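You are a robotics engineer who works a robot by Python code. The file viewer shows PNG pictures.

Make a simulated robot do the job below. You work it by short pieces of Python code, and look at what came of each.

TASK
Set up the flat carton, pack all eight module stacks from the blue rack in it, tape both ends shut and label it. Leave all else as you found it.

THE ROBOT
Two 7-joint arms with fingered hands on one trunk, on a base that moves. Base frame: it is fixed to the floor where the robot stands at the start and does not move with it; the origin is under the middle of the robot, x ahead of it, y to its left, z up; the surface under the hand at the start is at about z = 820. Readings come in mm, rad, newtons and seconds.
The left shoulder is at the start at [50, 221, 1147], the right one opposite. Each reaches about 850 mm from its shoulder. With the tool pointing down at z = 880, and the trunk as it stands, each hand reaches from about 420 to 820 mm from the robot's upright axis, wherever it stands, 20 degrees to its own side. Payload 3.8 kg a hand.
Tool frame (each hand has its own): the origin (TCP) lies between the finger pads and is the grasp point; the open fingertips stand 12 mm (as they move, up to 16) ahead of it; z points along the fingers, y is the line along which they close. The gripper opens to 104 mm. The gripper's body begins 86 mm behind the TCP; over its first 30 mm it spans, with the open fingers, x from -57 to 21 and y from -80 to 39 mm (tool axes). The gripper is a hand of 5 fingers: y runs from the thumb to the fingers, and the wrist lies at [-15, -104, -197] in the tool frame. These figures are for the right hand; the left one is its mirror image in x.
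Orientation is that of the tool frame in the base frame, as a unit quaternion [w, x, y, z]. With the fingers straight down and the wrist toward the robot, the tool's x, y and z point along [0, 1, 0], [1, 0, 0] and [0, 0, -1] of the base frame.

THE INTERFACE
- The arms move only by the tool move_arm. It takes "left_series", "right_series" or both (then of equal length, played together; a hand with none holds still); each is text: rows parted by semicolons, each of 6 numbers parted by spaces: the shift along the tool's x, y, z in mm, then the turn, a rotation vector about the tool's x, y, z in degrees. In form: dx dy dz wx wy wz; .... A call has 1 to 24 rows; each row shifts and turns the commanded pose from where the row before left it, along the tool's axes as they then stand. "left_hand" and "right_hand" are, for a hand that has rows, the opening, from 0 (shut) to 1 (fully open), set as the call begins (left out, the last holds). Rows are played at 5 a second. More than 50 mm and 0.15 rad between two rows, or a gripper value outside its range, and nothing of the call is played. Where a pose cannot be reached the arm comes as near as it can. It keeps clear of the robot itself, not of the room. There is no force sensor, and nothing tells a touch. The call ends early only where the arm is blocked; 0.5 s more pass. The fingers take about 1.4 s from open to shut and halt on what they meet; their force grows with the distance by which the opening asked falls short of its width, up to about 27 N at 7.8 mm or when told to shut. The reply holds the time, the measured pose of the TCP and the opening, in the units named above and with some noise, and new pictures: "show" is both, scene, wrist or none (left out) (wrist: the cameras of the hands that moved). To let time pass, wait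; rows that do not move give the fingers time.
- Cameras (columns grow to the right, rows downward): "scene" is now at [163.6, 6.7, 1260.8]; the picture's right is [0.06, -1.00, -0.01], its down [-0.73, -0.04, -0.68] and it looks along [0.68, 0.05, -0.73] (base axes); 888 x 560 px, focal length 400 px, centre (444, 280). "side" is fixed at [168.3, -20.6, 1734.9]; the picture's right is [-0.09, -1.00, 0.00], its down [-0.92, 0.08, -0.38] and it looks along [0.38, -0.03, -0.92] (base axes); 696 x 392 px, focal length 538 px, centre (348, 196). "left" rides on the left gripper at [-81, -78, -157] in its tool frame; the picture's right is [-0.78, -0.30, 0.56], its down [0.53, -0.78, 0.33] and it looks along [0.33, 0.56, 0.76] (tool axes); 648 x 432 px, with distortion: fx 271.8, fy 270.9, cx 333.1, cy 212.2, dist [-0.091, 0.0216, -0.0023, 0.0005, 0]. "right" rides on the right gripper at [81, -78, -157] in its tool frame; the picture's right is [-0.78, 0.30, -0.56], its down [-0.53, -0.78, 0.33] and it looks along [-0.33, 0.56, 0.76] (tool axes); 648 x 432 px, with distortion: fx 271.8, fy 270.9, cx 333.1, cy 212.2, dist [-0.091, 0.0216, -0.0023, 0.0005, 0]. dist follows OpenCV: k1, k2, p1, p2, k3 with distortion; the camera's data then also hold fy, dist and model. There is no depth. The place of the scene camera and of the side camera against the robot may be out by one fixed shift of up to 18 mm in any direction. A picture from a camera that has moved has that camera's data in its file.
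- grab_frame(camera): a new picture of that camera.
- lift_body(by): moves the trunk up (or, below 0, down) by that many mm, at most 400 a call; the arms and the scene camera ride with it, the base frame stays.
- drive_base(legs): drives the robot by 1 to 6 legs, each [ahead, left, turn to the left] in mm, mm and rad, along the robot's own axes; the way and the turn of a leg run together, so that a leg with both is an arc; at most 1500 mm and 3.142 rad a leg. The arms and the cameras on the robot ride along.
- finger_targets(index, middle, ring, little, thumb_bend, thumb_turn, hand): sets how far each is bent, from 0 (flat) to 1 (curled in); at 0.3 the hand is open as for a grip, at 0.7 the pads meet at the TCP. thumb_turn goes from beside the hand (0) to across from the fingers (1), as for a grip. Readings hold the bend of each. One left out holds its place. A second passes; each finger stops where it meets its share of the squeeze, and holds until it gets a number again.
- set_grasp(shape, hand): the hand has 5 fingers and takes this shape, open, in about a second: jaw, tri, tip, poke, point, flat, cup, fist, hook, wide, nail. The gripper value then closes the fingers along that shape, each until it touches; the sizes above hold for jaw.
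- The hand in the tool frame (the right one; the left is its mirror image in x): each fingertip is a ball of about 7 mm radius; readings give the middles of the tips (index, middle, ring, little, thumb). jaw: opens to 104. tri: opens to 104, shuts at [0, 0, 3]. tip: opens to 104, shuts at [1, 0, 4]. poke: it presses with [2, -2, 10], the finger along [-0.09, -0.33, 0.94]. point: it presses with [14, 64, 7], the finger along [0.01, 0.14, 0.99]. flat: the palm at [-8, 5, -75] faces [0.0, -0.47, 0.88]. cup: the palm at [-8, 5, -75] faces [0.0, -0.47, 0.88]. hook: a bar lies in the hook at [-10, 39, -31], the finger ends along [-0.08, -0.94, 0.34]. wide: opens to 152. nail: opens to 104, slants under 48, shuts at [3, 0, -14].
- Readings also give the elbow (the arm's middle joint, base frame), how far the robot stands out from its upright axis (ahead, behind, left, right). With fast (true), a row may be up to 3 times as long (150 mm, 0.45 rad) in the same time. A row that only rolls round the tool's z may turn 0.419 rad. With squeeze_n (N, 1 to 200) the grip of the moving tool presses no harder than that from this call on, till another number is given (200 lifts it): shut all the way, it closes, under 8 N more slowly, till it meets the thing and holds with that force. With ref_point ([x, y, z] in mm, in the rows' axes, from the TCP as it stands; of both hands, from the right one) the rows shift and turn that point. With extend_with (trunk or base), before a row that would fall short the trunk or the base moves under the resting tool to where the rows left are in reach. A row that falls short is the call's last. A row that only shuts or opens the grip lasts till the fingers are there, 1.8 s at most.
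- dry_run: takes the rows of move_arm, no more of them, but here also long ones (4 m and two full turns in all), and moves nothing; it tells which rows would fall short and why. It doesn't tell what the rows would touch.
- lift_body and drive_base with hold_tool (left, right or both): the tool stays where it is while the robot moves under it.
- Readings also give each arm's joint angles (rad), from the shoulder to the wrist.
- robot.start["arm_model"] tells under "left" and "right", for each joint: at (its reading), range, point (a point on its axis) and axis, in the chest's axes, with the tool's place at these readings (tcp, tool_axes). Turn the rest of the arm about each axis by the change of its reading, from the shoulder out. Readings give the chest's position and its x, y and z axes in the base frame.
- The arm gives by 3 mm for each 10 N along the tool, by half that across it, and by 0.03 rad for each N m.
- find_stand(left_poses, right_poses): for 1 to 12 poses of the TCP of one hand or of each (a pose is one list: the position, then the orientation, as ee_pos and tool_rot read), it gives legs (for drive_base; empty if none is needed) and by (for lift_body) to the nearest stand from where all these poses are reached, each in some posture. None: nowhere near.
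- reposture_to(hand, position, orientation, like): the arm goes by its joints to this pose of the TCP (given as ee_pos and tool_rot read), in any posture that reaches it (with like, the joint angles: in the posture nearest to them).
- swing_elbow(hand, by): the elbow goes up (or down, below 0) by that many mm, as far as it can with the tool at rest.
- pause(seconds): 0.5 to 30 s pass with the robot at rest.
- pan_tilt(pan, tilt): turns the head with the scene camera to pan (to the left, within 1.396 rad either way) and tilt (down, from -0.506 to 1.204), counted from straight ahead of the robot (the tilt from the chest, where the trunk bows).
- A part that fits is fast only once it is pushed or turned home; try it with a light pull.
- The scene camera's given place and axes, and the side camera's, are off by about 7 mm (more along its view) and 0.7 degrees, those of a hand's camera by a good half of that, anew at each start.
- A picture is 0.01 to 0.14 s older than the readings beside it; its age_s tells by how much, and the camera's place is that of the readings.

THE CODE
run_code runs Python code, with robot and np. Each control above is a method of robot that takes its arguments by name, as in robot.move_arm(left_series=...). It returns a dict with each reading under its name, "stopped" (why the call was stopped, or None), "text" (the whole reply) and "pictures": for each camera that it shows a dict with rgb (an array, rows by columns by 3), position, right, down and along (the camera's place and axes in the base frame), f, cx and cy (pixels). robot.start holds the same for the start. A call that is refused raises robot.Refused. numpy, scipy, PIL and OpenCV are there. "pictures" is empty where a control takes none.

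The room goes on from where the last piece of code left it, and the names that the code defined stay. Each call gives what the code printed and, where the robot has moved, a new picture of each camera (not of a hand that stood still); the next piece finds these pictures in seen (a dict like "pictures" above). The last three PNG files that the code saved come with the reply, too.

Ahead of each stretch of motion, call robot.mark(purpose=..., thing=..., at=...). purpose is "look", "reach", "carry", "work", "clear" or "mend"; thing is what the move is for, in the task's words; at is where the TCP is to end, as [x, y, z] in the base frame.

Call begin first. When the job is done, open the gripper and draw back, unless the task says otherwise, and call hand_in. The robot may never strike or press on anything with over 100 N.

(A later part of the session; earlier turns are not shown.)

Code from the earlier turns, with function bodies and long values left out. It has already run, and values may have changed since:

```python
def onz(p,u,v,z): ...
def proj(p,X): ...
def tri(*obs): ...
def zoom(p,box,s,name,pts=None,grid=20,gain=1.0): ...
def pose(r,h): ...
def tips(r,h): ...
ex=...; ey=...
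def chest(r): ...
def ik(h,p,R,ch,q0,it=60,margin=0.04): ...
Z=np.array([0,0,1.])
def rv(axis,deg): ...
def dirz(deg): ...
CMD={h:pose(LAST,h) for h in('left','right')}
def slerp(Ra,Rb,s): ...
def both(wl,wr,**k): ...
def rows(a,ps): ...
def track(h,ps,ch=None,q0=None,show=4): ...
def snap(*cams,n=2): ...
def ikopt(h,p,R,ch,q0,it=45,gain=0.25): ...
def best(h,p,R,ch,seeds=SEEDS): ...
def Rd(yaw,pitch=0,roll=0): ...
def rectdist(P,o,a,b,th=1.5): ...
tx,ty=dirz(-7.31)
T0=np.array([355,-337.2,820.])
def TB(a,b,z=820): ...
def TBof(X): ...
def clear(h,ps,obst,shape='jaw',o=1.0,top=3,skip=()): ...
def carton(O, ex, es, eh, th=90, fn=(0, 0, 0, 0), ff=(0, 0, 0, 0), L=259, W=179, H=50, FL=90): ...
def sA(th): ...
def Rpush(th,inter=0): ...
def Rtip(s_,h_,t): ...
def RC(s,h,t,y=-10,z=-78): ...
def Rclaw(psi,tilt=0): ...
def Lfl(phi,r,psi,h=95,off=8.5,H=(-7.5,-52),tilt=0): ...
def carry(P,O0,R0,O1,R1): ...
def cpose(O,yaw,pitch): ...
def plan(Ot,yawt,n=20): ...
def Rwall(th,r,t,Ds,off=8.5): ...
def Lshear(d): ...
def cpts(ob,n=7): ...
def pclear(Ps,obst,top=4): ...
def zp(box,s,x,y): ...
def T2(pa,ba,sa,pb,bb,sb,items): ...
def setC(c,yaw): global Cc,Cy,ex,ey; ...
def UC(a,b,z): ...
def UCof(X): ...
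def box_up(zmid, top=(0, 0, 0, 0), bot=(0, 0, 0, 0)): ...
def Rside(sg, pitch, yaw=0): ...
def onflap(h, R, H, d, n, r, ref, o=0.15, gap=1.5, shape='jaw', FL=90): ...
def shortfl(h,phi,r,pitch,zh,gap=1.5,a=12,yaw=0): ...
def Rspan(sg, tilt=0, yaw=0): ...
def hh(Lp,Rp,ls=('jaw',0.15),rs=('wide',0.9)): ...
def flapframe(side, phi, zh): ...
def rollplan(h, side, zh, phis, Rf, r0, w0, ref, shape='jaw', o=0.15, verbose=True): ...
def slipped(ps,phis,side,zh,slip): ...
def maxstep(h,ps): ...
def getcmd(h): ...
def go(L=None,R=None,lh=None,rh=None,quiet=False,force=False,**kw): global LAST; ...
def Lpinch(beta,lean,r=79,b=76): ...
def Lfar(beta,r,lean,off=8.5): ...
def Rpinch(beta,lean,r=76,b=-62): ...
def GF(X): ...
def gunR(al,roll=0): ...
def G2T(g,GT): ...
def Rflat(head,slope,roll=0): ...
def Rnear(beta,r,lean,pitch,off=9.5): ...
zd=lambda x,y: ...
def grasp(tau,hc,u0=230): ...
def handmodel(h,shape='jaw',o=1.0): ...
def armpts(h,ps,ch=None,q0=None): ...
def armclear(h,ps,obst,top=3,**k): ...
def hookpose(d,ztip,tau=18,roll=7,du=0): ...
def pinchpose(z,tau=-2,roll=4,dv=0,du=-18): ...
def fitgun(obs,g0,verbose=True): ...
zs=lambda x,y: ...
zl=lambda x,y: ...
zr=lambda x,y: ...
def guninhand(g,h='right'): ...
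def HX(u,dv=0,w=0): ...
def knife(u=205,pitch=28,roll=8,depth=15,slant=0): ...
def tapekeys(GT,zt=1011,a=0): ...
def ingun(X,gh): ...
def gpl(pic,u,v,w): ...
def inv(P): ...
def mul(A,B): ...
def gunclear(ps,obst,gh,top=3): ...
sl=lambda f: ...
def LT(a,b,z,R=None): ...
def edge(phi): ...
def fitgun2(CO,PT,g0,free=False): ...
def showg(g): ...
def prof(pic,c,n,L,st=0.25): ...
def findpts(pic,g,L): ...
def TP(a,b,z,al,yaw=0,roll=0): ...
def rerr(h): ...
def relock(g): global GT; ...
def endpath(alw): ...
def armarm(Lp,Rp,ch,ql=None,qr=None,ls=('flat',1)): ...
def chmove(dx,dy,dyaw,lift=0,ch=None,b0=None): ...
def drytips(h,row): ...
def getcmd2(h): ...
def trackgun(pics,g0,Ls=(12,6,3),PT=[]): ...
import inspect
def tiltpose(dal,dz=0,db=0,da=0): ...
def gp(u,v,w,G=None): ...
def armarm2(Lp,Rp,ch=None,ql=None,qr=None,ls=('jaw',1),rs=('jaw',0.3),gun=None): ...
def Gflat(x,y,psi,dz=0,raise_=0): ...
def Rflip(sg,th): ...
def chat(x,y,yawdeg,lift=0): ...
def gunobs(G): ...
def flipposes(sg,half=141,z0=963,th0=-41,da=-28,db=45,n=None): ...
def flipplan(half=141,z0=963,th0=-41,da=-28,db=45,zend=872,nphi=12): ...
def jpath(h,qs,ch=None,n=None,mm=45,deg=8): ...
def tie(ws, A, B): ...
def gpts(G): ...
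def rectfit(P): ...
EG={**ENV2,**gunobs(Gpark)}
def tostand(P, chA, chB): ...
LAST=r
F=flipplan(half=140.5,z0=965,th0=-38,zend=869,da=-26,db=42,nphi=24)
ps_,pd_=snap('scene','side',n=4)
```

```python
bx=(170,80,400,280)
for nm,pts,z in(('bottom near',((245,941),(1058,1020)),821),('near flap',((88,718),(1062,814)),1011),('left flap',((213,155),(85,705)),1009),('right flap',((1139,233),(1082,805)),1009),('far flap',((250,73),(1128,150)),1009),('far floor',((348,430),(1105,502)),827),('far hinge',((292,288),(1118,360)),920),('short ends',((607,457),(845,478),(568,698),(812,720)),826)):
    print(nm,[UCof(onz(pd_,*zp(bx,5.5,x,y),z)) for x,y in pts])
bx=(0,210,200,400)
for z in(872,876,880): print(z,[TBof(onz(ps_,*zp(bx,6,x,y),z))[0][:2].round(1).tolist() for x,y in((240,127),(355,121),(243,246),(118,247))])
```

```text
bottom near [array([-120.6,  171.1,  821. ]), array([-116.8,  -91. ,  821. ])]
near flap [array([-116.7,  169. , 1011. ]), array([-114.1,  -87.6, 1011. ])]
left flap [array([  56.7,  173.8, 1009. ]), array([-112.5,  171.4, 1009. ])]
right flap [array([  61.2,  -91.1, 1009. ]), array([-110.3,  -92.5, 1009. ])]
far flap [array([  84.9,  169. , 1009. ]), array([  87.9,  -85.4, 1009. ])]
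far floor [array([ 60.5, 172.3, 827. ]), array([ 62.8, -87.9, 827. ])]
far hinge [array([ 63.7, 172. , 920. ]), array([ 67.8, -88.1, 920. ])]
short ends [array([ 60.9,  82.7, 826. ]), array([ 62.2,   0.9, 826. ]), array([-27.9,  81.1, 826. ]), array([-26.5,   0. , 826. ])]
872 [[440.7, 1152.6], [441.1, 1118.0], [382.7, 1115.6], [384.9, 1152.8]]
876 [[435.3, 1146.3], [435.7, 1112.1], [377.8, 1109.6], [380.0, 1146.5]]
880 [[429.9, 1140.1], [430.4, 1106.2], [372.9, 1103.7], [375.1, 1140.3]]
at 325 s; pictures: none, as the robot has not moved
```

```python
c=UC(-26.3,40.6,0); setC(c[:2],-10.6); print(Cc,TBof(UC(0,0,900)))
TY=-7.31
STK=[TB(a,b,862) for a in(107,207,307,407) for b in(1128,1268)]
Rp_=Rd(TY); Rc_=Rd(Cy)
SLOT=[UC(a,b,850) for a in(30,-33) for b in(-58,58)]
def quick(h,P,ch,q0=[0.6,0.7,-0.5,1.7,0,-1.2,0]):
    q,m,pts=ikopt(h,P[0],P[1],ch,q0,it=30); return m,q,pts
print(best('left',SLOT[0],Rc_,chest(LAST))[:2])
import itertools,time
t0=time.time(); res=[]
for tb,hd,lift in itertools.product((600,700,800,900),(-10,-25,-40),(-60,-140)):
    b=TB(-305,tb); ch=chat(b[0],b[1],hd,lift)
    ms=[quick('left',(p,Rp_),ch,[0.8,0.7,-0.8,1.3,0.5,-1.2,1.5])[0] for p in STK]; mc=[quick('left',(p,Rc_),ch,[1.0,0.1,-1.3,1.3,0.2,-1.2,0.8])[0] for p in SLOT]
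    print(tb,hd,lift,np.round(ms,2).tolist(),np.round(mc,2).tolist())
print(time.time()-t0)
```

```text
[530.4  58.7   0. ] [[123.6 415.  900. ]]
(array([ 1.1,  0.3, -1.5,  1.7,  0.4, -1.4,  1.4]), 0.6079892042620547)
600 -10 -60 [0.65, 0.51, 1.06, 0.66, 0.89, -1.87, -1.93, -2.14] [0.1, 0.48, 0.15, 0.32]
600 -10 -140 [0.59, 0.7, 1.0, 0.77, 0.95, -4.01, -2.41, -2.62] [0.11, 0.39, 0.14, 0.22]
600 -25 -60 [0.35, 0.54, 0.39, 0.45, 0.96, -0.3, -0.03, -2.21] [0.4, 0.35, 0.25, 0.2]
600 -25 -140 [0.07, 0.41, 0.53, 0.75, 0.86, -0.14, 0.42, -7.84] [0.29, 0.24, 0.12, 0.07]
600 -40 -60 [0.1, 0.38, 0.36, 0.72, 0.49, -0.04, 0.54, -7.2] [0.26, 0.27, 0.11, 0.11]
600 -40 -140 [-0.1, 0.32, 0.16, 0.55, 0.48, 0.16, 0.75, -0.63] [0.13, 0.13, 0.01, 0.01]
700 -10 -60 [0.44, 0.71, 0.78, 1.12, 1.11, 0.64, 0.21, -1.66] [-1.26, 0.16, -0.96, 0.2]
700 -10 -140 [0.38, 0.63, 0.72, 1.04, 0.94, 0.76, 0.51, -1.82] [-1.12, 0.17, -0.87, 0.2]
700 -25 -60 [0.32, 0.38, 0.54, 0.67, 0.94, 0.88, 0.91, -1.66] [-0.07, 0.4, 0.04, 0.24]
700 -25 -140 [0.01, 0.14, 0.47, 0.58, 0.84, 0.92, 0.98, -0.17] [0.03, 0.29, 0.06, 0.12]
700 -40 -60 [0.04, 0.15, 0.29, 0.43, 0.4, 0.58, 0.86, -0.09] [0.4, 0.26, 0.25, 0.11]
700 -40 -140 [-0.51, 0.06, 0.04, 0.25, 0.37, 0.54, 0.76, 0.29] [0.27, 0.13, 0.12, 0.01]
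800 -10 -60 [0.24, 0.54, 0.6, 0.88, 1.03, 1.13, 0.77, -0.13] [-2.35, -1.07, -2.21, -0.76]
800 -10 -140 [0.18, 0.48, 0.54, 0.82, 0.87, 0.96, 0.86, -0.04] [-2.33, -0.93, -2.08, -0.67]
800 -25 -60 [0.11, 0.32, 0.42, 0.37, 0.8, 0.93, 1.1, 0.74] [-2.01, 0.07, -1.57, 0.11]
800 -25 -140 [0.03, 0.02, 0.35, 0.48, 0.74, 0.83, 0.93, 0.84] [-7.61, 0.11, -1.41, 0.13]
800 -40 -60 [0.04, 0.05, 0.31, 0.31, 0.54, 0.41, 0.88, 0.75] [-0.81, 0.38, -0.5, 0.24]
800 -40 -140 [-0.36, -0.38, 0.06, 0.07, 0.44, 0.41, 0.78, 0.8] [-7.21, 0.26, -0.27, 0.1]
900 -10 -60 [0.16, 0.31, 0.52, 0.66, 0.91, 1.07, 0.89, 0.65] [-3.54, -2.24, -3.28, -2.05]
900 -10 -140 [0.08, 0.24, 0.46, 0.6, 0.78, 0.9, 0.89, 0.77] [-8.09, -2.19, -3.11, -1.92]
900 -25 -60 [-0.08, 0.19, 0.32, 0.49, 0.71, 0.87, 1.0, 1.09] [-2.03, -1.96, -2.76, -1.36]
900 -25 -140 [-0.35, 0.08, 0.25, 0.42, 0.65, 0.81, 0.84, 0.96] [-2.32, -1.5, -2.73, -1.19]
900 -40 -60 [-0.51, 0.07, 0.17, 0.29, 0.52, 0.48, 0.96, 0.85] [-1.29, -1.04, -1.27, -0.1]
900 -40 -140 [-0.67, -0.62, 0.09, 0.02, 0.46, 0.38, 0.9, 0.75] [-0.64, -0.23, -1.76, 0.03]
6.578722238540649
at 325 s; pictures: none, as the robot has not moved
```

```python
def CB(near=0,far=12,left=0,right=0,zh=920.):
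    ob={}
    for nm,n,t,hw,hl,ang,z in(('near',-ex,ey,92,131,near,zh+1),('far',ex,ey,92,131,far,zh+1),('left',ey,ex,131,92,left,zh-2),('right',-ey,ex,131,92,right,zh-2)):
        o=UC(0,0,820)+n*hw-t*hl; ob[nm+'W']=('rect',o,t*2*hl,Z*(z-820))
        a=np.radians(ang); ob[nm+'F']=('rect',o+t*4+Z*(z-820),t*(2*hl-8),90*(Z*np.cos(a)+n*np.sin(a)))
    return ob
def pushpose(h,R,phi,b,r=71,o=0.45,shape='jaw',gap=0):
    # hand touches the inner face of the near flap, which leans out by phi
    a=np.radians(phi); d=-ex*np.sin(a)+Z*np.cos(a); n=ex*np.cos(a)+Z*np.sin(a); H=UC(-92,b,921)
    S,N=handmodel(h,shape,o); W=S[:,:3]@R.T; k=max((i for i in range(len(N)) if N[i]=='idx'),key=lambda i:S[i,2])
    p=H+d*r-(W[k]@d)*d
    s=(p-H+W)@d; m=(s>-5)&(s<92); need=(S[m,3]+1.5+gap-W[m]@n).max()
    return (p+n*need,R)
ch=chest(LAST)
for yaw in(0,20,40):
  for tilt in(0,-12):
    R=Rspan(1,tilt,yaw) ; ps=[pushpose('left',R,f,20) for f in range(0,111,10)]
    q,m,pts=best('left',*ps[0],ch); q1,w,mm=track('left',ps,q0=q,show=0)
    print(yaw,tilt,'y',np.round(R[:,1]@np.column_stack([ex,ey]),2),q.round(2),q1.round(2),round(w,2),round(mm,2),UCof(ps[0][0]),UCof(ps[-1][0]),'wr',UCof(ps[-1][0]+R@np.array([15,-104,-197.])))
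print(UCof(np.r_[LAST['robot x, y, heading'][:2],0]))
for yaw in(0,):
    R=Rspan(-1,0,0); print(best('right',UC(-35,-131,996),R,ch)[:2])
```

```text
0 0 y [-0. -1.] [ 0.9  0.8 -0.9  2.1  1.5 -1.3 -0.5] [ 0.8  0.9 -1.1  2.3  1.2 -1.1 -0.4] 0.0 0.19 [-76.9  20.  996.2] [-158.2   20.   915.9] wr [-143.2  124.  1112.9]
0 -12 y [-0. -1.] [ 1.1  0.7 -1.1  1.9  1.7 -1.3 -0.5] [ 0.9  0.9 -1.2  2.2  1.5 -1.1 -0.4] 0.0 0.34 [-76.7  20.  994.9] [-159.7   20.   920.8] wr [-104.   124.  1110.3]
20 0 y [ 0.3 -0.9] [ 0.8  0.7 -0.8  2.2  1.2 -1.4 -0.1] [ 0.5  0.9 -1.   2.5  0.9 -1.1  0. ] 0.35 0.04 [-67.2  20.  996.2] [-168.7   20.   915.4] wr [-190.2  122.9 1112.4]
20 -12 y [ 0.3 -0.9] [ 0.8  0.7 -0.8  2.1  1.4 -1.3 -0.1] [ 0.6  0.9 -1.   2.3  1.2 -1.1 -0. ] 0.0 0.15 [-70.4  20.  994.9] [-170.2   20.   920.2] wr [-153.5  136.8 1109.8]
40 0 y [ 0.6 -0.8] [ 0.6  0.5 -0.6  2.2  0.8 -1.6  0.2] [ 0.5  0.8 -1.   2.5  0.6 -1.3  0.5] 6.51 0.04 [-55.5  20.  996.2] [-178.2   20.   913.6] wr [-233.6  109.3 1110.6]
40 -12 y [ 0.6 -0.8] [ 0.6  0.6 -0.6  2.2  1.1 -1.4  0.2] [ 0.4  0.9 -0.9  2.5  0.8 -1.1  0.4] 2.39 0.04 [-58.1  20.  994.9] [-179.9   20.   918.5] wr [-204.1  135.4 1108. ]
[-442.8  -12.6    0. ]
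(array([ 1.2,  1. , -1.2,  1.9, -1.3,  1.2,  2.4]), 0.5634997638454464)
at 325 s; pictures: none, as the robot has not moved
```

```python
RL=Rspan(1,-12,5); RR=Rspan(-1,0,0); OB={**EG,**CB()}
ARC=[pushpose('left',RL,f,15) for f in range(0,109,6)]
def way(h,sg,end,above,qseed):
    p,R=CMD[h]; q0=np.array(LAST[h+'_joint angles'])
    W1=(p+ey*sg*16+Z*6,R); W2=(UC(-5,sg*175,935),rv(ex,sg*15)@Rflip(sg,115))
    q2=ik(h,*W2,ch,q0)[0]; q4=ik(h,*above,ch,qseed,it=80)[0]
    ws=jpath(h,[q2,q4]); n=len(ws)-1
    out=[]
    for i,(pp,Rr) in enumerate(tie(ws,W2,above)):
        f=i/n; a,b,z=UCof(above[0])
        out.append((UC(-5+(a+5)*f,np.interp(f,[0,.5,1],[sg*175,sg*175,b]),np.interp(f,[0,.55,.8,1],[935,1035,1048,z])),Rr))
    return [CMD[h],W1]+out+[end]
sL=(ARC[0][0]+ex*9,RL); sR=(UC(-35,-132,997),RR)
wl=way('left',1,sL,(sL[0]+Z*42+ex*8+ey*15,RL),[1.1,0.7,-1.1,1.9,1.7,-1.3,-0.5])
wr=way('right',-1,sR,(sR[0]+Z*38,RR),[0.9,0.9,-0.9,2.0,1.5,-1.3,-0.3])
psL,psR=both(wl,wr,smooth=6); print(len(psL))
print(track('left',psL+ARC,show=5)[1:]); print(track('right',psR,show=5)[1:])
clear('left',psL[1:],OB,'jaw',0.45); clear('right',psR[1:],OB,'jaw',0.3); armarm2(psL+ARC,psR,ls=('jaw',.45),rs=('jaw',.3))
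clear('left',ARC,{k:v for k,v in OB.items() if k!='nearF'},'jaw',0.45); armclear('left',psL+ARC,OB)
def dryall(L=None,R=None,k=2):
    d={}; 
    if L: d['left_series']=rows(CMD['left'],L[k-1::k]+([L[-1]] if len(L)%k else []))
    if R: d['right_series']=rows(CMD['right'],R[k-1::k]+([R[-1]] if len(R)%k else []))
    print(robot.dry_run(**d)['text'].split('\n')[0][:600])
dryall(psL+ARC,psR+[psR[-1]]*len(ARC),k=3)
```

```text
35
left 0 [561.  215.1 880.8] [0.89, 0.73, -1.08, 0.98, 2.2, -1.74, 2.1] e 0 0 elb [ 373.  479. 1083.] wr [668. 393. 965.]
left 5 [557.4 231.3 934.8] [0.91, 1.05, -1.04, 1.55, 2.0, -1.46, 2.15] e 0 0 elb [ 338.  552. 1132.] wr [ 620.  388. 1082.]
left 10 [547.5 233.6 968. ] [0.93, 1.05, -0.99, 1.57, 1.97, -1.5, 1.62] e 0 0 elb [ 340.  553. 1136.] wr [ 624.  389. 1110.]
left 15 [ 536.6  235.6 1003.2] [0.97, 1.03, -0.93, 1.58, 1.95, -1.55, 1.06] e 0 0 elb [ 347.  548. 1140.] wr [ 630.  380. 1147.]
left 20 [ 521.7  217.1 1036.1] [1.02, 0.98, -0.89, 1.65, 1.92, -1.56, 0.57] e 0 0 elb [ 360.  536. 1142.] wr [ 623.  343. 1191.]
left 25 [ 501.2  165.7 1045.9] [1.07, 0.87, -0.89, 1.77, 1.85, -1.51, 0.17] e 0 0 elb [ 380.  511. 1136.] wr [ 595.  275. 1217.]
left 30 [ 483.1  120.2 1041. ] [1.09, 0.77, -0.93, 1.87, 1.76, -1.43, -0.2] e 0 0 elb [ 393.  487. 1129.] wr [ 559.  220. 1226.]
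left 35 [455.4  88.  994.9] [1.02, 0.74, -1.01, 1.96, 1.63, -1.31, -0.36] e 0 0 elb [ 389.  479. 1110.] wr [ 521.  187. 1185.]
left 40 [419.5  94.7 989.8] [0.98, 0.81, -1.03, 2.1, 1.6, -1.26, -0.29] e 0 0 elb [ 378.  497. 1110.] wr [ 485.  193. 1180.]
left 45 [390.9 100.1 967.4] [0.93, 0.86, -1.07, 2.2, 1.54, -1.2, -0.27] e 0 0 elb [ 364.  510. 1105.] wr [ 457.  199. 1157.]
left 50 [377.  102.7 935.7] [0.86, 0.88, -1.12, 2.21, 1.47, -1.13, -0.28] e 0 0 elb [ 353.  517. 1097.] wr [ 443.  201. 1126.]
left 53 [373.9 103.3 922.3] [0.84, 0.89, -1.14, 2.21, 1.44, -1.11, -0.3] e 0 0 elb [ 350.  518. 1093.] wr [ 440.  202. 1112.]
(np.float64(0.003910768244419597), np.float64(0.27007345241599556))
right 0 [499.9 -95.3 881.2] [0.71, 0.64, -0.74, 1.07, 1.96, -1.78, 2.23] e 0 0 elb [ 213. -280. 1048.] wr [ 531. -300.  966.]
right 5 [ 493.1 -112.2  936.5] [0.71, 0.92, -0.73, 1.58, 1.81, -1.56, 2.23] e 0 0 elb [ 169. -335. 1090.] wr [ 494. -280. 1084.]
right 10 [ 487.9 -111.4  968.5] [0.75, 0.93, -0.72, 1.6, 1.8, -1.56, 1.66] e 0 0 elb [ 174. -338. 1099.] wr [ 498. -283. 1112.]
right 15 [ 482.3 -110.3 1003.1] [0.83, 0.91, -0.72, 1.61, 1.78, -1.58, 1.08] e 0 0 elb [ 187. -337. 1108.] wr [ 508. -276. 1151.]
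right 20 [ 477.7 -103.5 1035.9] [0.92, 0.89, -0.71, 1.66, 1.77, -1.59, 0.52] e 0 0 elb [ 202. -335. 1118.] wr [ 511. -253. 1199.]
right 25 [ 475.1  -86.8 1045.6] [0.97, 0.86, -0.73, 1.76, 1.74, -1.55, 0.02] e 0 0 elb [ 212. -332. 1123.] wr [ 502. -216. 1226.]
right 30 [ 472.9  -72.  1040.4] [0.97, 0.88, -0.75, 1.89, 1.71, -1.48, -0.44] e 0 0 elb [ 209. -333. 1123.] wr [ 481. -184. 1234.]
right 34 [471.8 -64.6 997. ] [0.89, 0.9, -0.79, 1.95, 1.64, -1.37, -0.73] e 0 0 elb [ 195. -336. 1113.] wr [ 467. -170. 1194.]
(np.float64(0.003845598043157987), np.float64(0.22803461100492117))
left clear: [((-7, 'ring', 21), 'leftF'), ((9, 'thumb', 33), 'nearF'), ((17, 'thumb', 0), 'leftW')]
right clear: [((13, 'idx', 33), 'rightF'), ((16, 'thumb', 0), 'rightW'), ((38, 'idx', 0), 'table')]
arm-arm (41, 'ring', 'mid', 34)
left clear: [((14, 'lit', 18), 'nearW'), ((42, 'wrist', 18), 'leftF'), ((90, 'mid', 5), 'rightF')]
left arm clear: [((52, 9, 53), 'nearF'), ((57, 9, 53), 'leftF'), ((66, 9, 0), 'gunH')]
every row is in reach
at 325 s; pictures: scene, side
```

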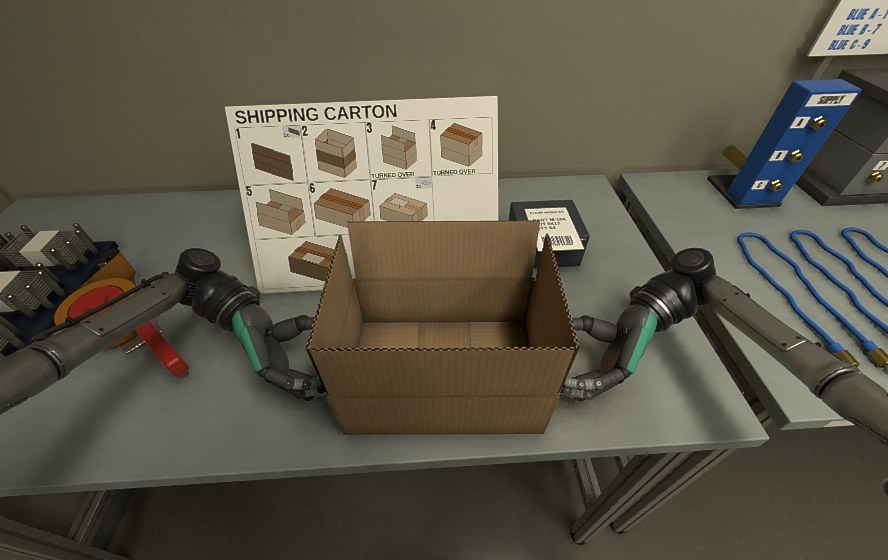

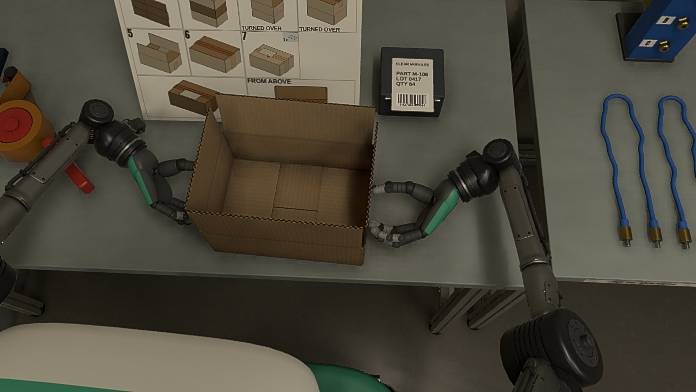

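```python
def way(h,sg,end,above,qseed):
    p,R=CMD[h]; q0=np.array(LAST[h+'_joint angles'])
    W1=(p+ey*sg*9-Z*1.5,R); W2=(UC(-5,sg*182,935),rv(ex,sg*15)@Rflip(sg,115))
    q2=ik(h,*W2,ch,q0)[0]; q4=ik(h,*above,ch,qseed,it=80)[0]
    ws=jpath(h,[q2,q4]); n=len(ws)-1
    out=[]
    for i,(pp,Rr) in enumerate(tie(ws,W2,above)):
        f=i/n; a,b,z=UCof(above[0])
        out.append((UC(-5+(a+5)*f,np.interp(f,[0,.5,1],[sg*182,sg*190,b]),np.interp(f,[0,.5,.8,1],[935,1052,1056,z])),Rr))
    return W1,[W1,(W1[0]+ey*sg*12+Z*14,R)]+out+[end]
l1,wl=way('left',1,sL,(sL[0]+Z*42+ex*8+ey*15,RL),[1.1,0.7,-1.1,1.9,1.7,-1.3,-0.5])
r1,wr=way('right',-1,sR,(sR[0]+Z*38,RR),[0.9,0.9,-0.9,2.0,1.5,-1.3,-0.3])
psL,psR=both(wl,wr,smooth=6); psL=[(CMD['left'][0]-Z*2,CMD['left'][1]),l1]+psL; psR=[(CMD['right'][0]-Z*2,CMD['right'][1]),r1]+psR
clear('left',psL[3:],OB,'jaw',0.45); clear('right',psR[3:],OB,'jaw',0.3); clear('left',psL[:3],EG,'jaw',0.45)
robot.mark(purpose='reach',thing='carton flaps',at=[float(x) for x in sL[0]])
k=14
go(L=psL[:k],R=psR[:k],quiet=True)
pd_=snap('side'); bx=(170,80,400,280); zoom(pd_,bx,5.5,'a.png',gain=1.4,pts=proj(pd_,[UC(-94,131,821),UC(-94,-131,821),UC(-92,127,1011),UC(-92,-127,1011),UC(85,131,1009),UC(85,-131,1009)]))
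```

```text
left clear: [((8, 'ring', 22), 'leftF'), ((9, 'thumb', 33), 'nearF'), ((22, 'thumb', 0), 'leftW')]
right clear: [((13, 'idx', 33), 'rightF'), ((21, 'thumb', 0), 'rightW'), ((42, 'idx', 0), 'table')]
left clear: [((8, 'cam', 0), 'table'), ((17, 'cam', 0), 'sign'), ((44, 'wrist', 1), 'gunH')]
at 329 s; pictures: scene, right, left, side, a.png
```

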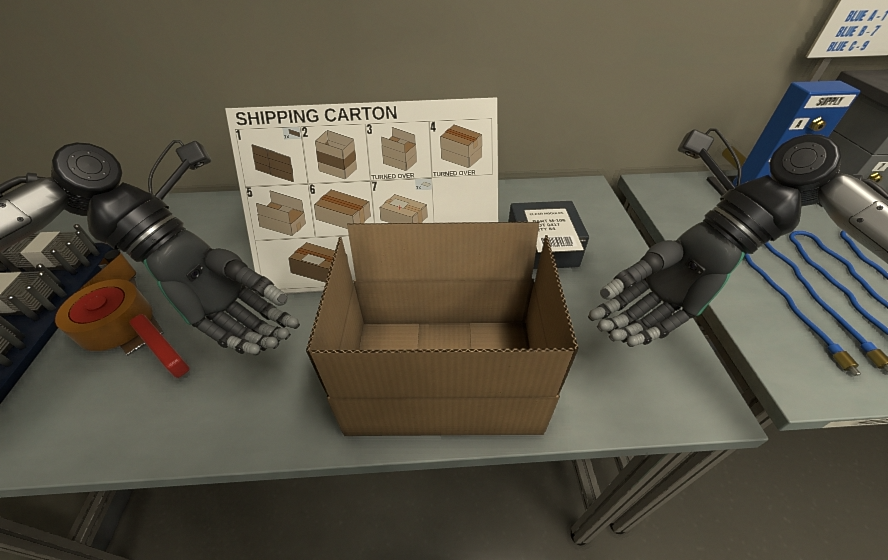

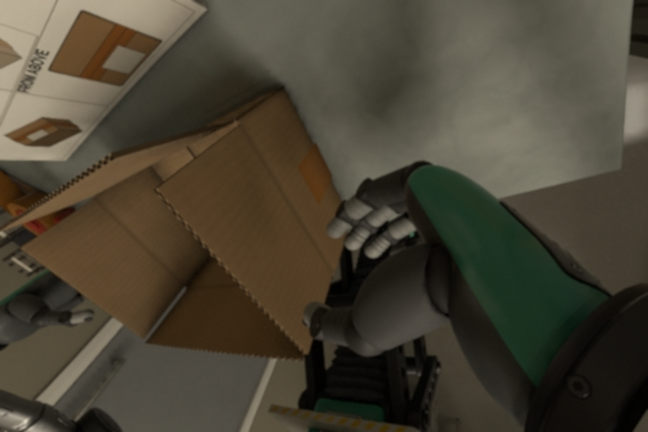

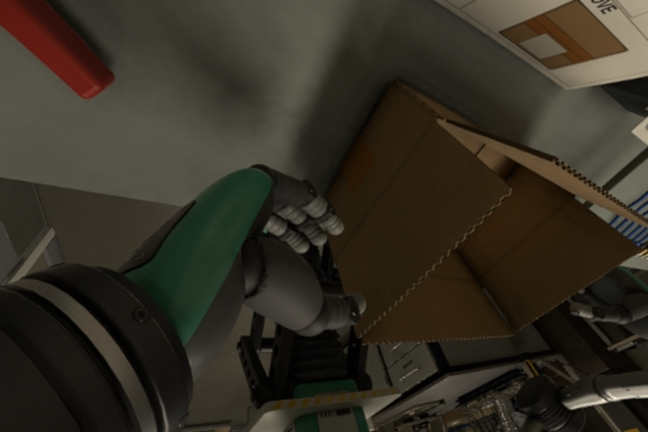

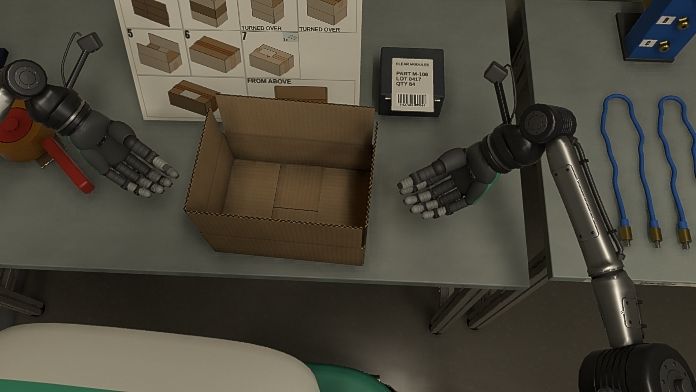

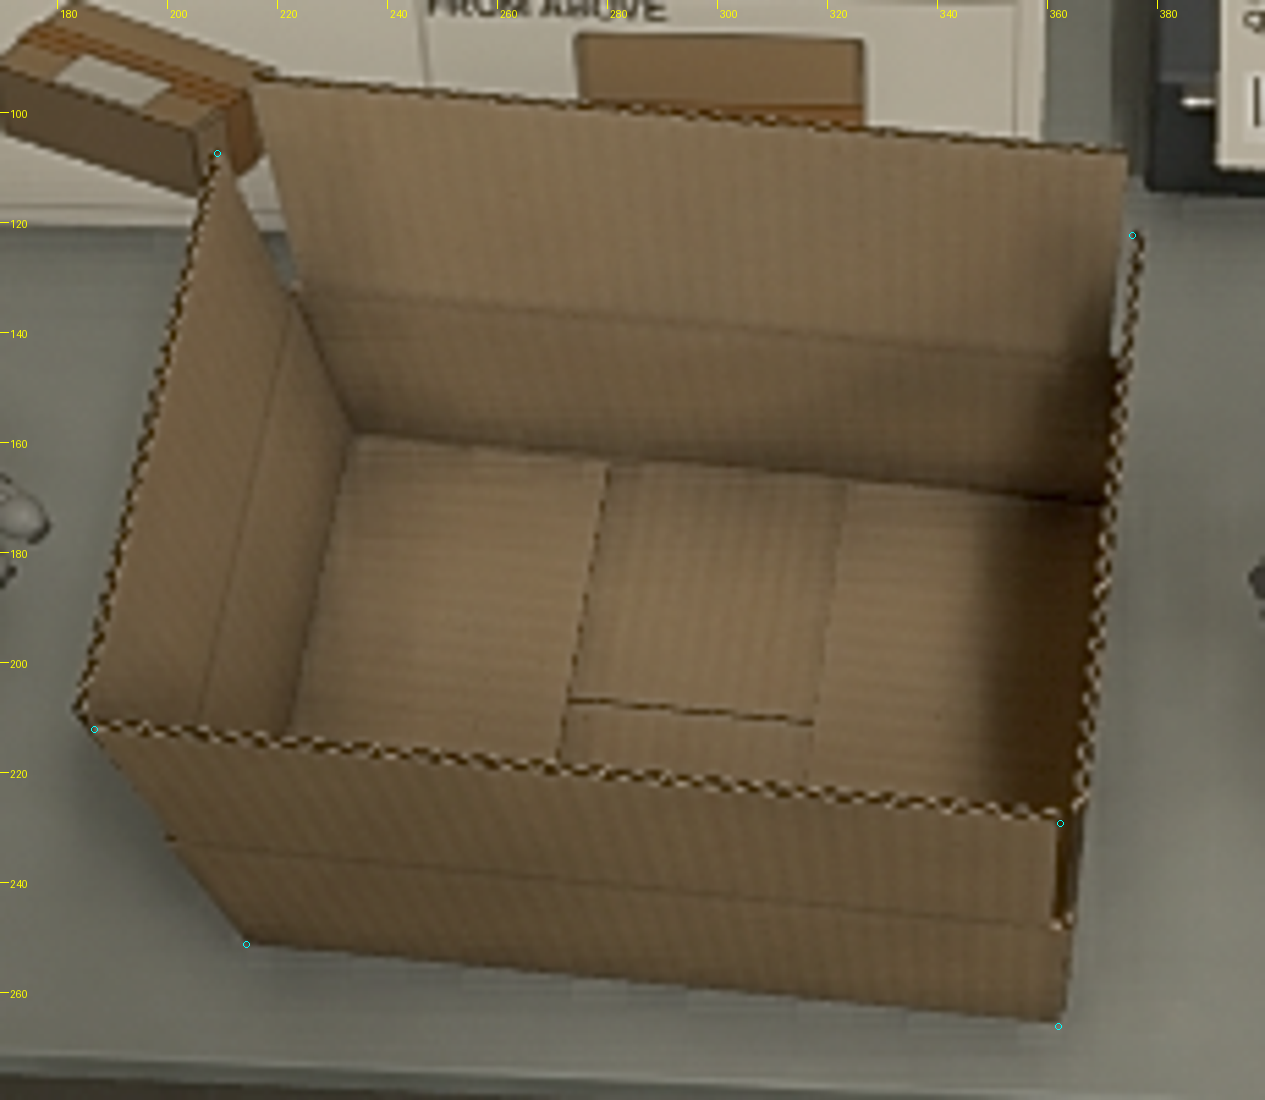

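```python
n=len(psL)
psL=[(p+Z*9*max(0,1-abs(i-25)/8),R) for i,(p,R) in enumerate(psL)]
go(L=psL[k:],R=psR[k:],rh=0.3,quiet=True)
robot.mark(purpose='work',thing='carton: steady it by the right flap, fold the near flap outward',at=[float(x) for x in ARC[-1][0]])
go(R=[CMD['right']],rh=0.0,squeeze_n=20)
print([UCof(t) for t in tips(LAST,'right')]);print([UCof(t) for t in tips(LAST,'left')])
```

```text
left [465.9  84.3 994.7] err [ 1.6 -2.1 -0.2] 0.5deg w 46.5 q [0.98, 0.69, -0.95, 1.92, 1.59, -1.37, -0.37] elb [389.0, 470.0, 1100.0]
right [472.1 -66.7 998.3] err [ 0.3 -2.1  1.3] 0.3deg w 0.0 q [0.72, 0.78, -0.57, 1.95, 1.53, -1.53, -0.74] elb [197.0, -313.0, 1072.0]
t 336.1 stopped None chest [81.8, 130.7, 1232.9] base [92.9, 127.7, -0.187]
[array([ -40.7, -128.5,  994.7]), array([ -23.6, -129.4,  995.1]), array([  -8. , -130.4,  999. ]), array([   9.9, -130.4, 1010.3]), array([ -35.5, -141.1,  996.3])]
[array([-71.5, -16.5, 991. ]), array([-54.8, -15.7, 987.7]), array([-39.5, -14.6, 989. ]), array([-20.7, -15.3, 997.2]), array([-71.2,  45.2, 991.7])]
at 336 s; pictures: scene, right, left, side
```

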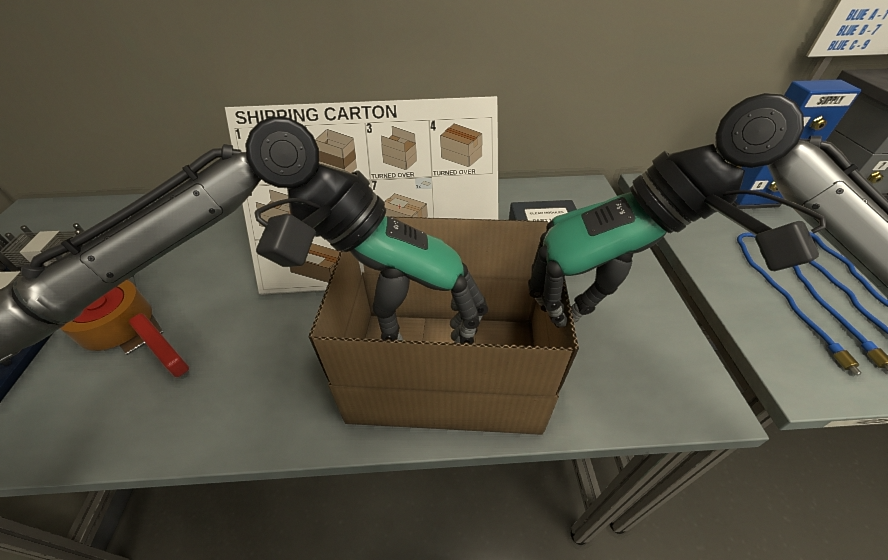

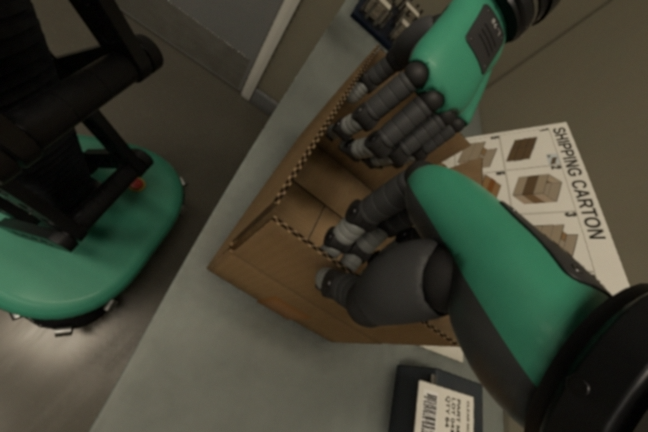

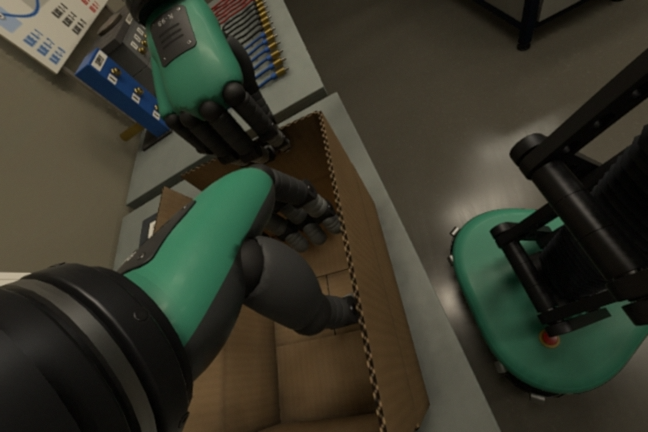

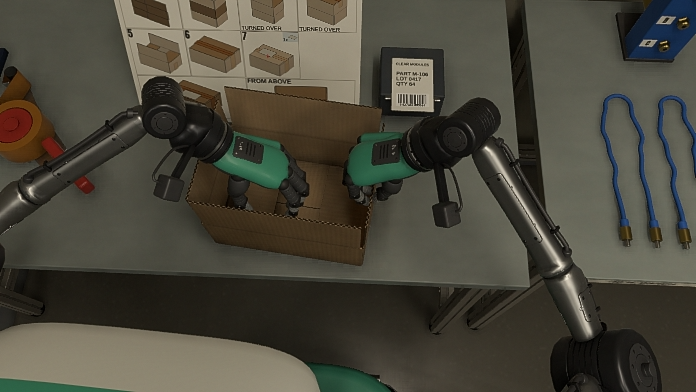

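```python
Rh=(CMD['right'][0]-Z*2,CMD['right'][1])
go(L=ARC[:9],R=[Rh]*9)
print(rerr('left'),rerr('right'))
```

```text
left [403.1  95.9 981.9] err [ 2.2 -2.3  3.7] 0.7deg w 47.1 q [0.87, 0.8, -0.96, 2.17, 1.52, -1.28, -0.26] elb [367.0, 502.0, 1089.0]
right [471.4 -64.2 997.4] err [-0.4  0.4  2.4] 1.1deg w 0.0 q [0.72, 0.77, -0.57, 1.95, 1.53, -1.53, -0.75] elb [197.0, -313.0, 1072.0]
t 338.3 stopped None chest [81.3, 130.7, 1232.9] base [92.9, 127.7, -0.187]
[-0.3 -0.3  0.6] [ 0.4 -0.1  1.1]
at 338 s; pictures: scene, left, side
```

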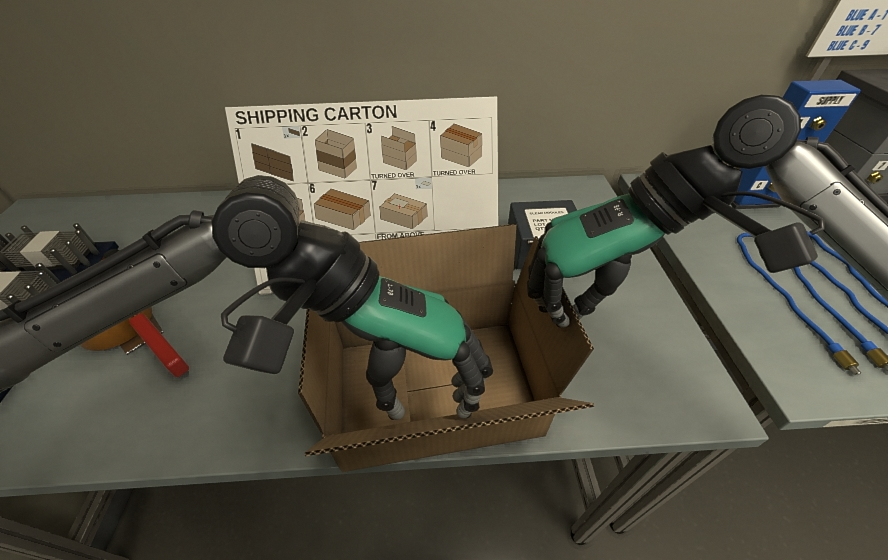

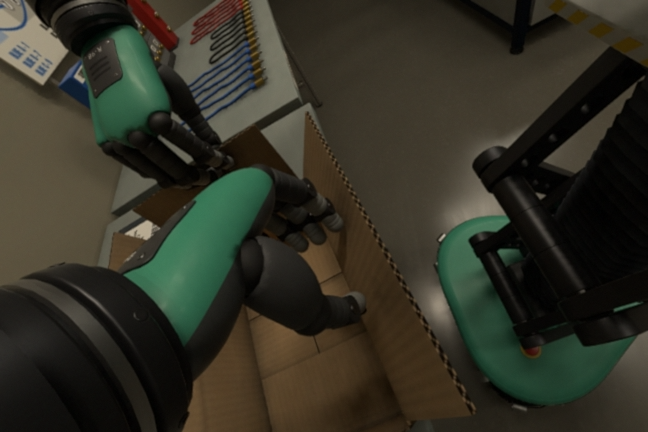

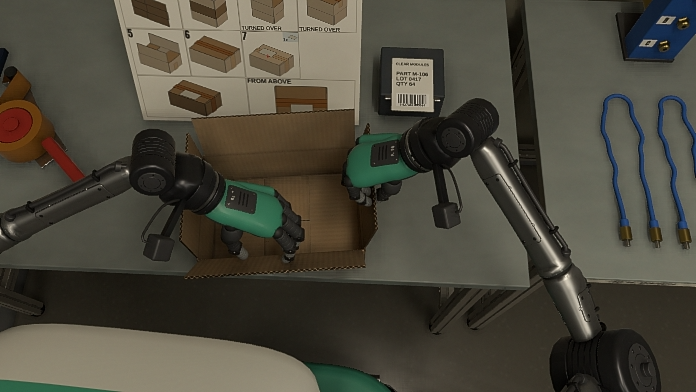

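```python
ps_,pd_,pl_=snap('scene','side','left',n=3)
zoom(pd_,(160,90,400,300),5.5,'a.png',gain=1.4); zoom(ps_,(270,200,630,500),3.6,'b.png',gain=1.4)
```

```text
at 338 s; pictures: a.png, b.png
```

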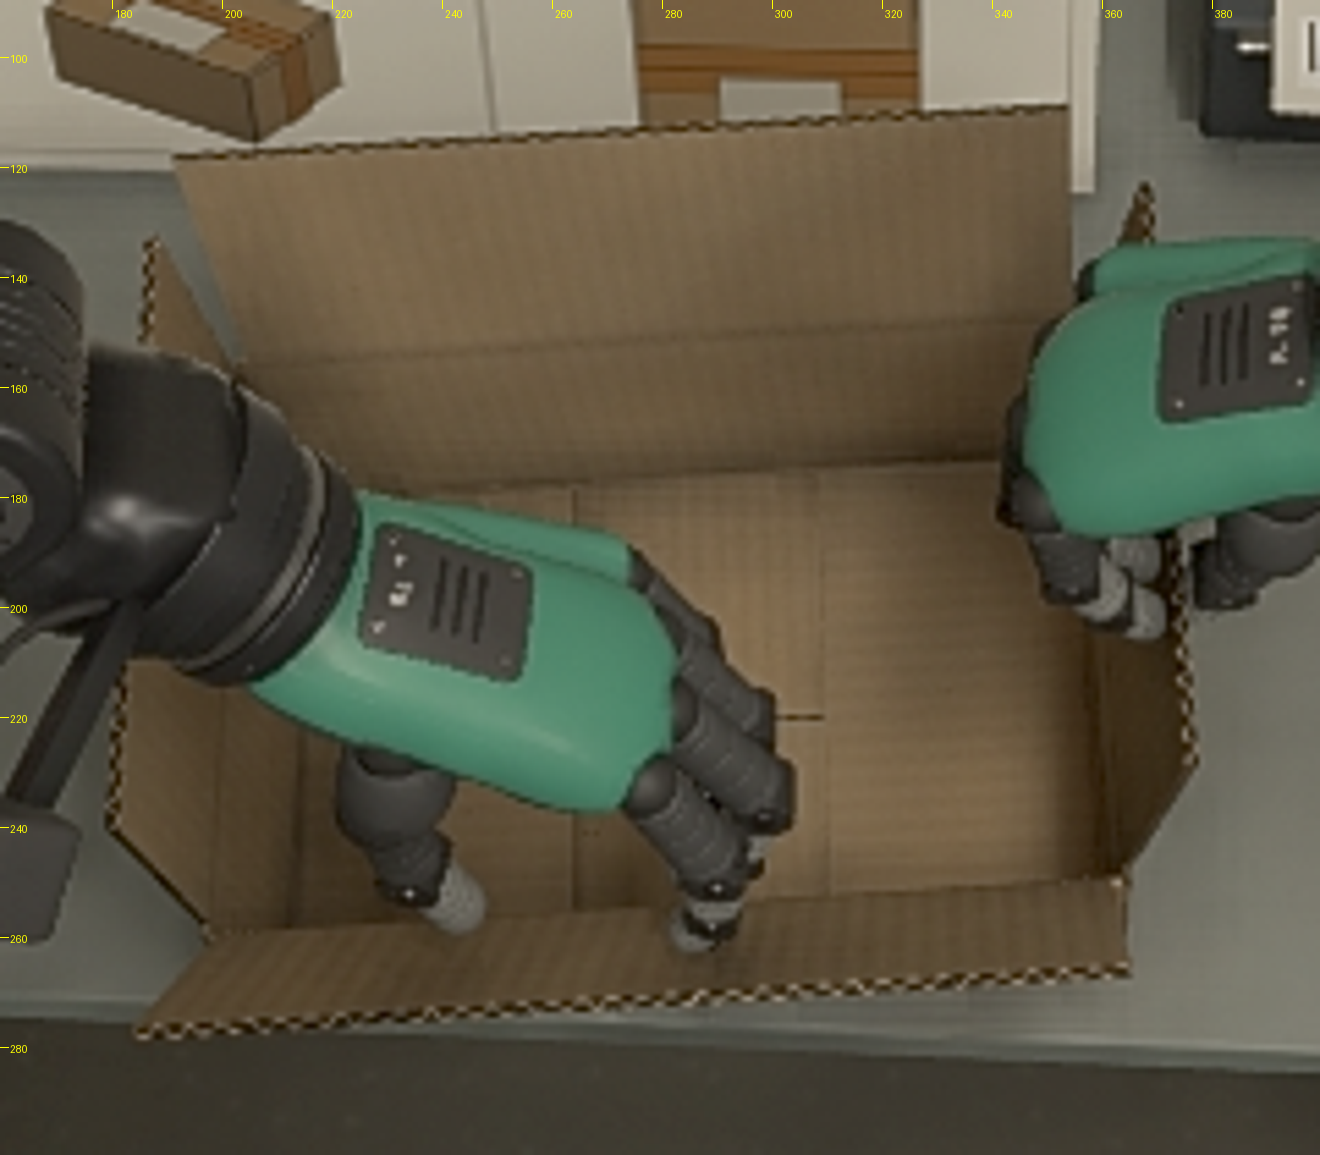

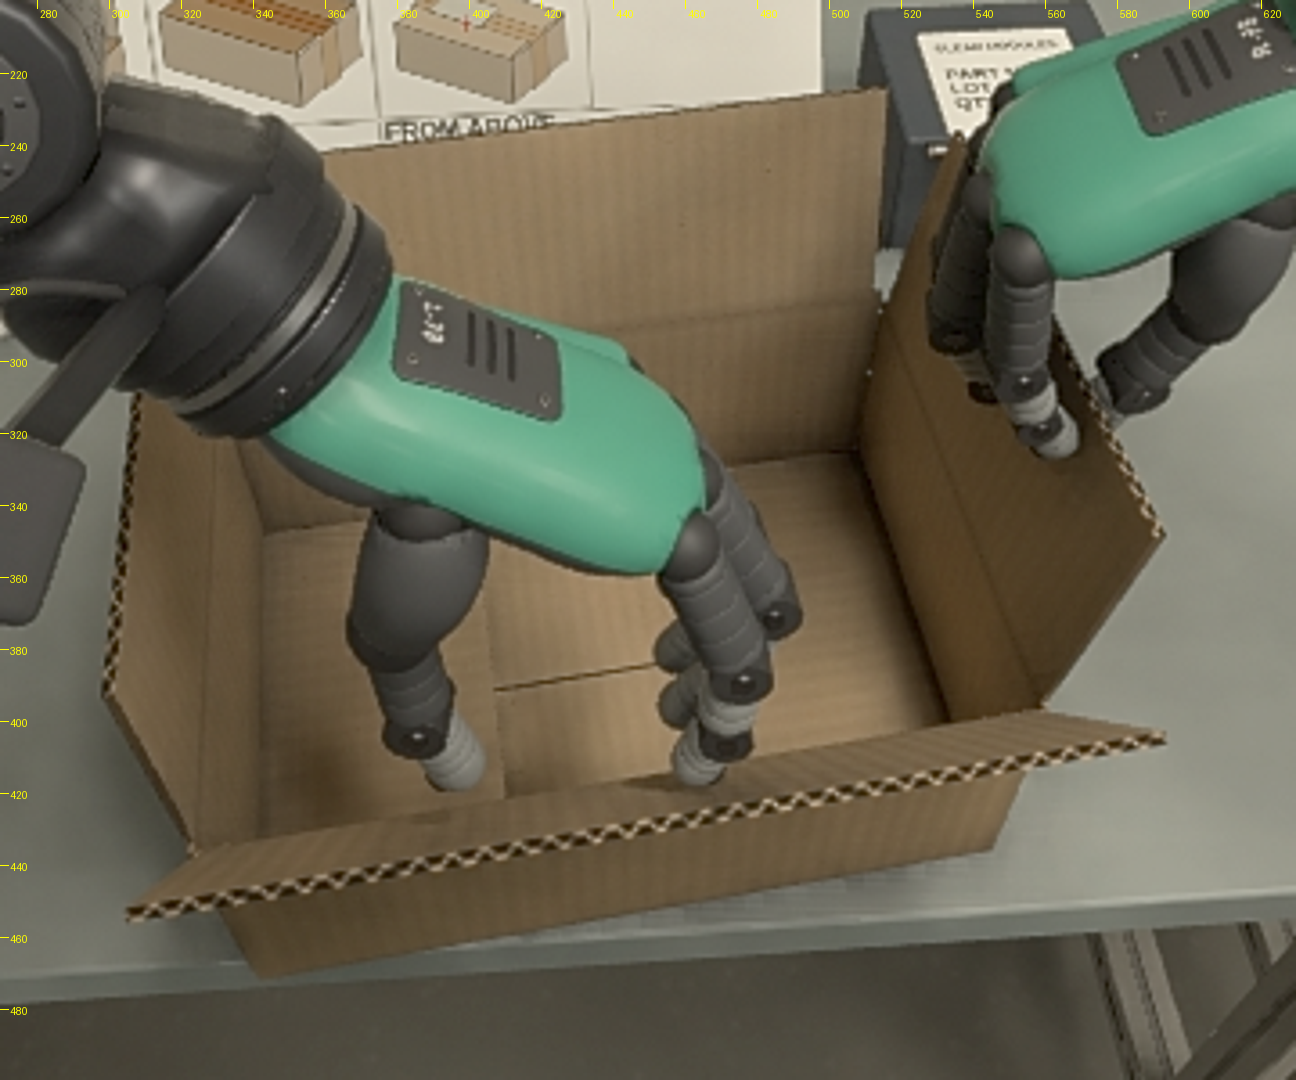

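```python
ba=(160,90,400,300); bb=(270,200,630,500)
def T2(a,b): return tri((pd_,*zp(ba,5.5,*a)),(ps_,*zp(bb,3.6,*b)))
for nm,a,b in(('flapL',(135,1032),(127,914)),('flapR',(1130,969),(1165,737)),('hingeL',(208,935),(195,853)),('hingeR',(1118,881),(1043,707)),('rflap near',(1193,765),(1163,535)),('rflap far',(1146,183),(958,133)),('lflap near',(112,822),(106,692)),('farflap R',(1066,105),(887,88))):
    X,e=T2(a,b); print(nm,UCof(X),np.round(e,1))
print([UCof(onz(ps_,*zp(bb,3.6,x,y),820)) for x,y in((262,978),(992,847))],TBof(onz(ps_,*zp(bb,3.6,262,978),820)))
print([UCof(t) for t in tips(LAST,'left')])
```

```text
flapL [-183.7  113.4 1000.2] [0.1 0.1]
flapR [-142.6 -135.8 1002.8] [0.4 0.4]
hingeL [-137.4  125.   922.8] [0.1 0.1]
hingeR [ -96.6 -129.8  929. ] [0.5 0.5]
rflap near [ -89.2 -146.9 1011.7] [0.1 0.1]
rflap far [  83.2 -119.6 1008.3] [0.3 0.3]
lflap near [-132.   128.8 1008.6] [0.1 0.1]
farflap R [ 102.3  -95.5 1014.1] [1. 1.]
[array([-138.2,  125.3,  820. ]), array([ -94.1, -132.8,  820. ])] [[ -7.1 548.1 820. ]]
[array([-135.3,  -20.1,  979.3]), array([-118.5,  -15.8,  975.3]), array([-103.2,  -14.8,  976.7]), array([-84.5, -15.3, 985. ]), array([-135.6,   43.6,  978.4])]
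at 338 s; pictures: none, as the robot has not moved
```

```python
A2=[(p+ex*min(6,2*i),R) for i,(p,R) in enumerate(ARC[9:])]
go(L=A2[:5],quiet=True)
print(UCof(pose(LAST,'left')[0]),rerr('left'),rerr('right'))
```

```text
[-150.9   12.6  951.6] [-0.4  0.   0.1] [0.3 0.  1.1]
at 340 s; pictures: scene, left, side
```

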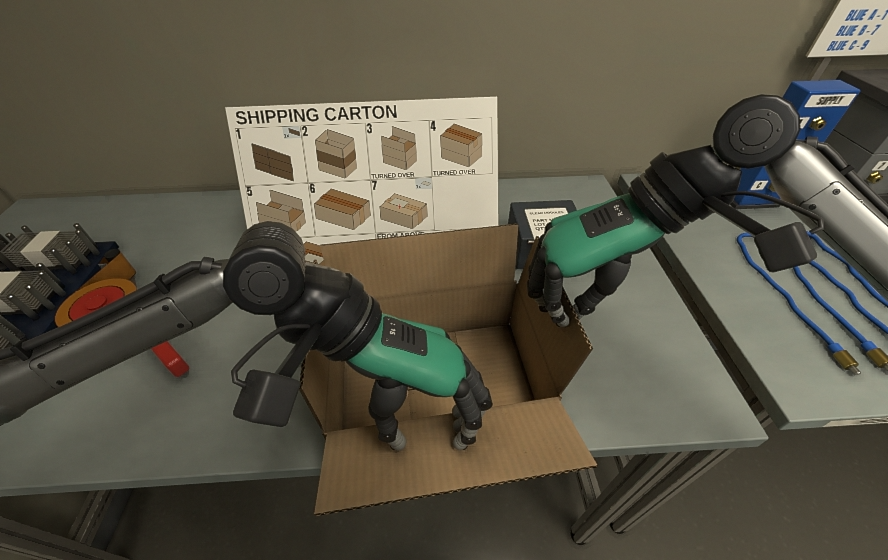

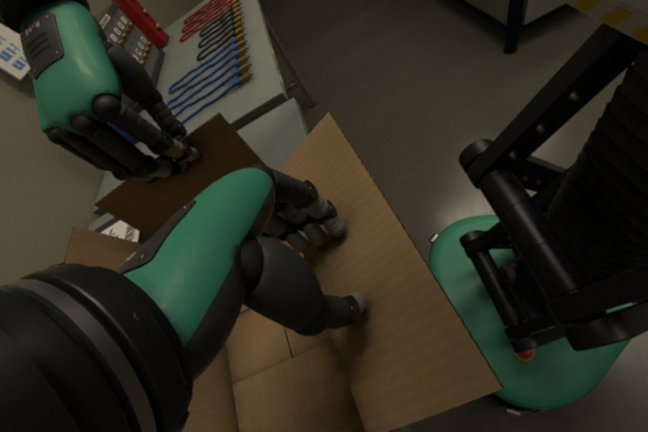

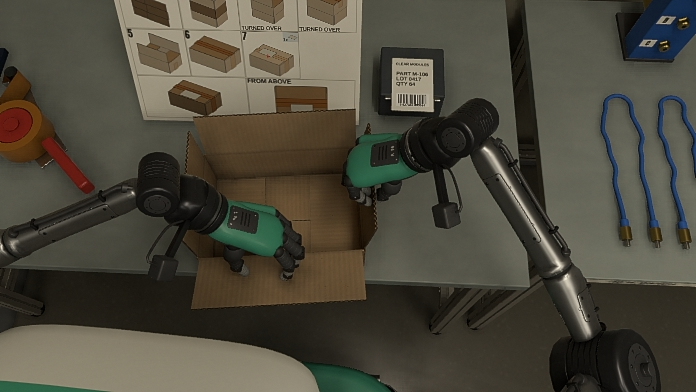

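```python
ps_,pd_=snap('scene','side',n=3)
C0=(Cc.copy(),Cy)
for nm,a,b in(('flapL',(191.5,307),(314,513)),('flapR',(366,299),(596.5,465)),('hingeL',(199,258),(325,433)),('hingeR',(363,250),(560.5,397))):
    X,e=tri((pd_,*a),(ps_,*b)); print(nm,UCof(X),np.round(e,1))
print([UCof(t) for t in tips(LAST,'left')])
HL=tri((pd_,199,258),(ps_,325,433))[0]; HR=tri((pd_,363,250),(ps_,560.5,397))[0]
e=HL-HR; yw=np.degrees(np.arctan2(e[1],e[0]))-90; c=(HL+HR)/2+dirz(yw)[0]*92; print(yw,c)
setC(c[:2],yw); print(UCof(pose(LAST,'left')[0]))
A3=[pushpose('left',slerp(RL,Rspan(1,-7,3),min(1,i/4)),f,UCof(CMD['left'][0])[1],r=r) for i,(f,r) in enumerate(((70,56),(78,62),(86,66),(94,69),(101,70),(107,70)))]
print([UCof(p) for p,_ in A3]); print(track('left',A3,show=0)[1:]); dryall(A3,k=1)
```

```text
flapL [-213.5  113.8  939. ] [0.4 0.4]
flapR [-178.9 -141.8  955.3] [0.2 0.2]
hingeL [-135.4  122.9  925.5] [0.7 0.7]
hingeR [ -97.6 -130.6  928.9] [0.2 0.2]
[array([-155. ,  -16.6,  949.3]), array([-137.7,  -16.5,  944.9]), array([-122.4,  -15.5,  946.3]), array([-103.7,  -16.2,  954.5]), array([-154.3,   43.1,  948.1])]
-2.1156907360931427 [507.2  73.  927.2]
[-123.6   21.4  951.6]
[array([-133.1,   23.5,  951. ]), array([-143.2,   23.5,  945.3]), array([-150.4,   23.5,  938.7]), array([-155.8,   23.5,  931.4]), array([-158.7,   23.5,  925.6]), array([-159.4,   23.5,  921.4])]
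(np.float64(0.003368345859107604), np.float64(0.12353986946063422))
every row is in reach
at 340 s; pictures: scene, side
```

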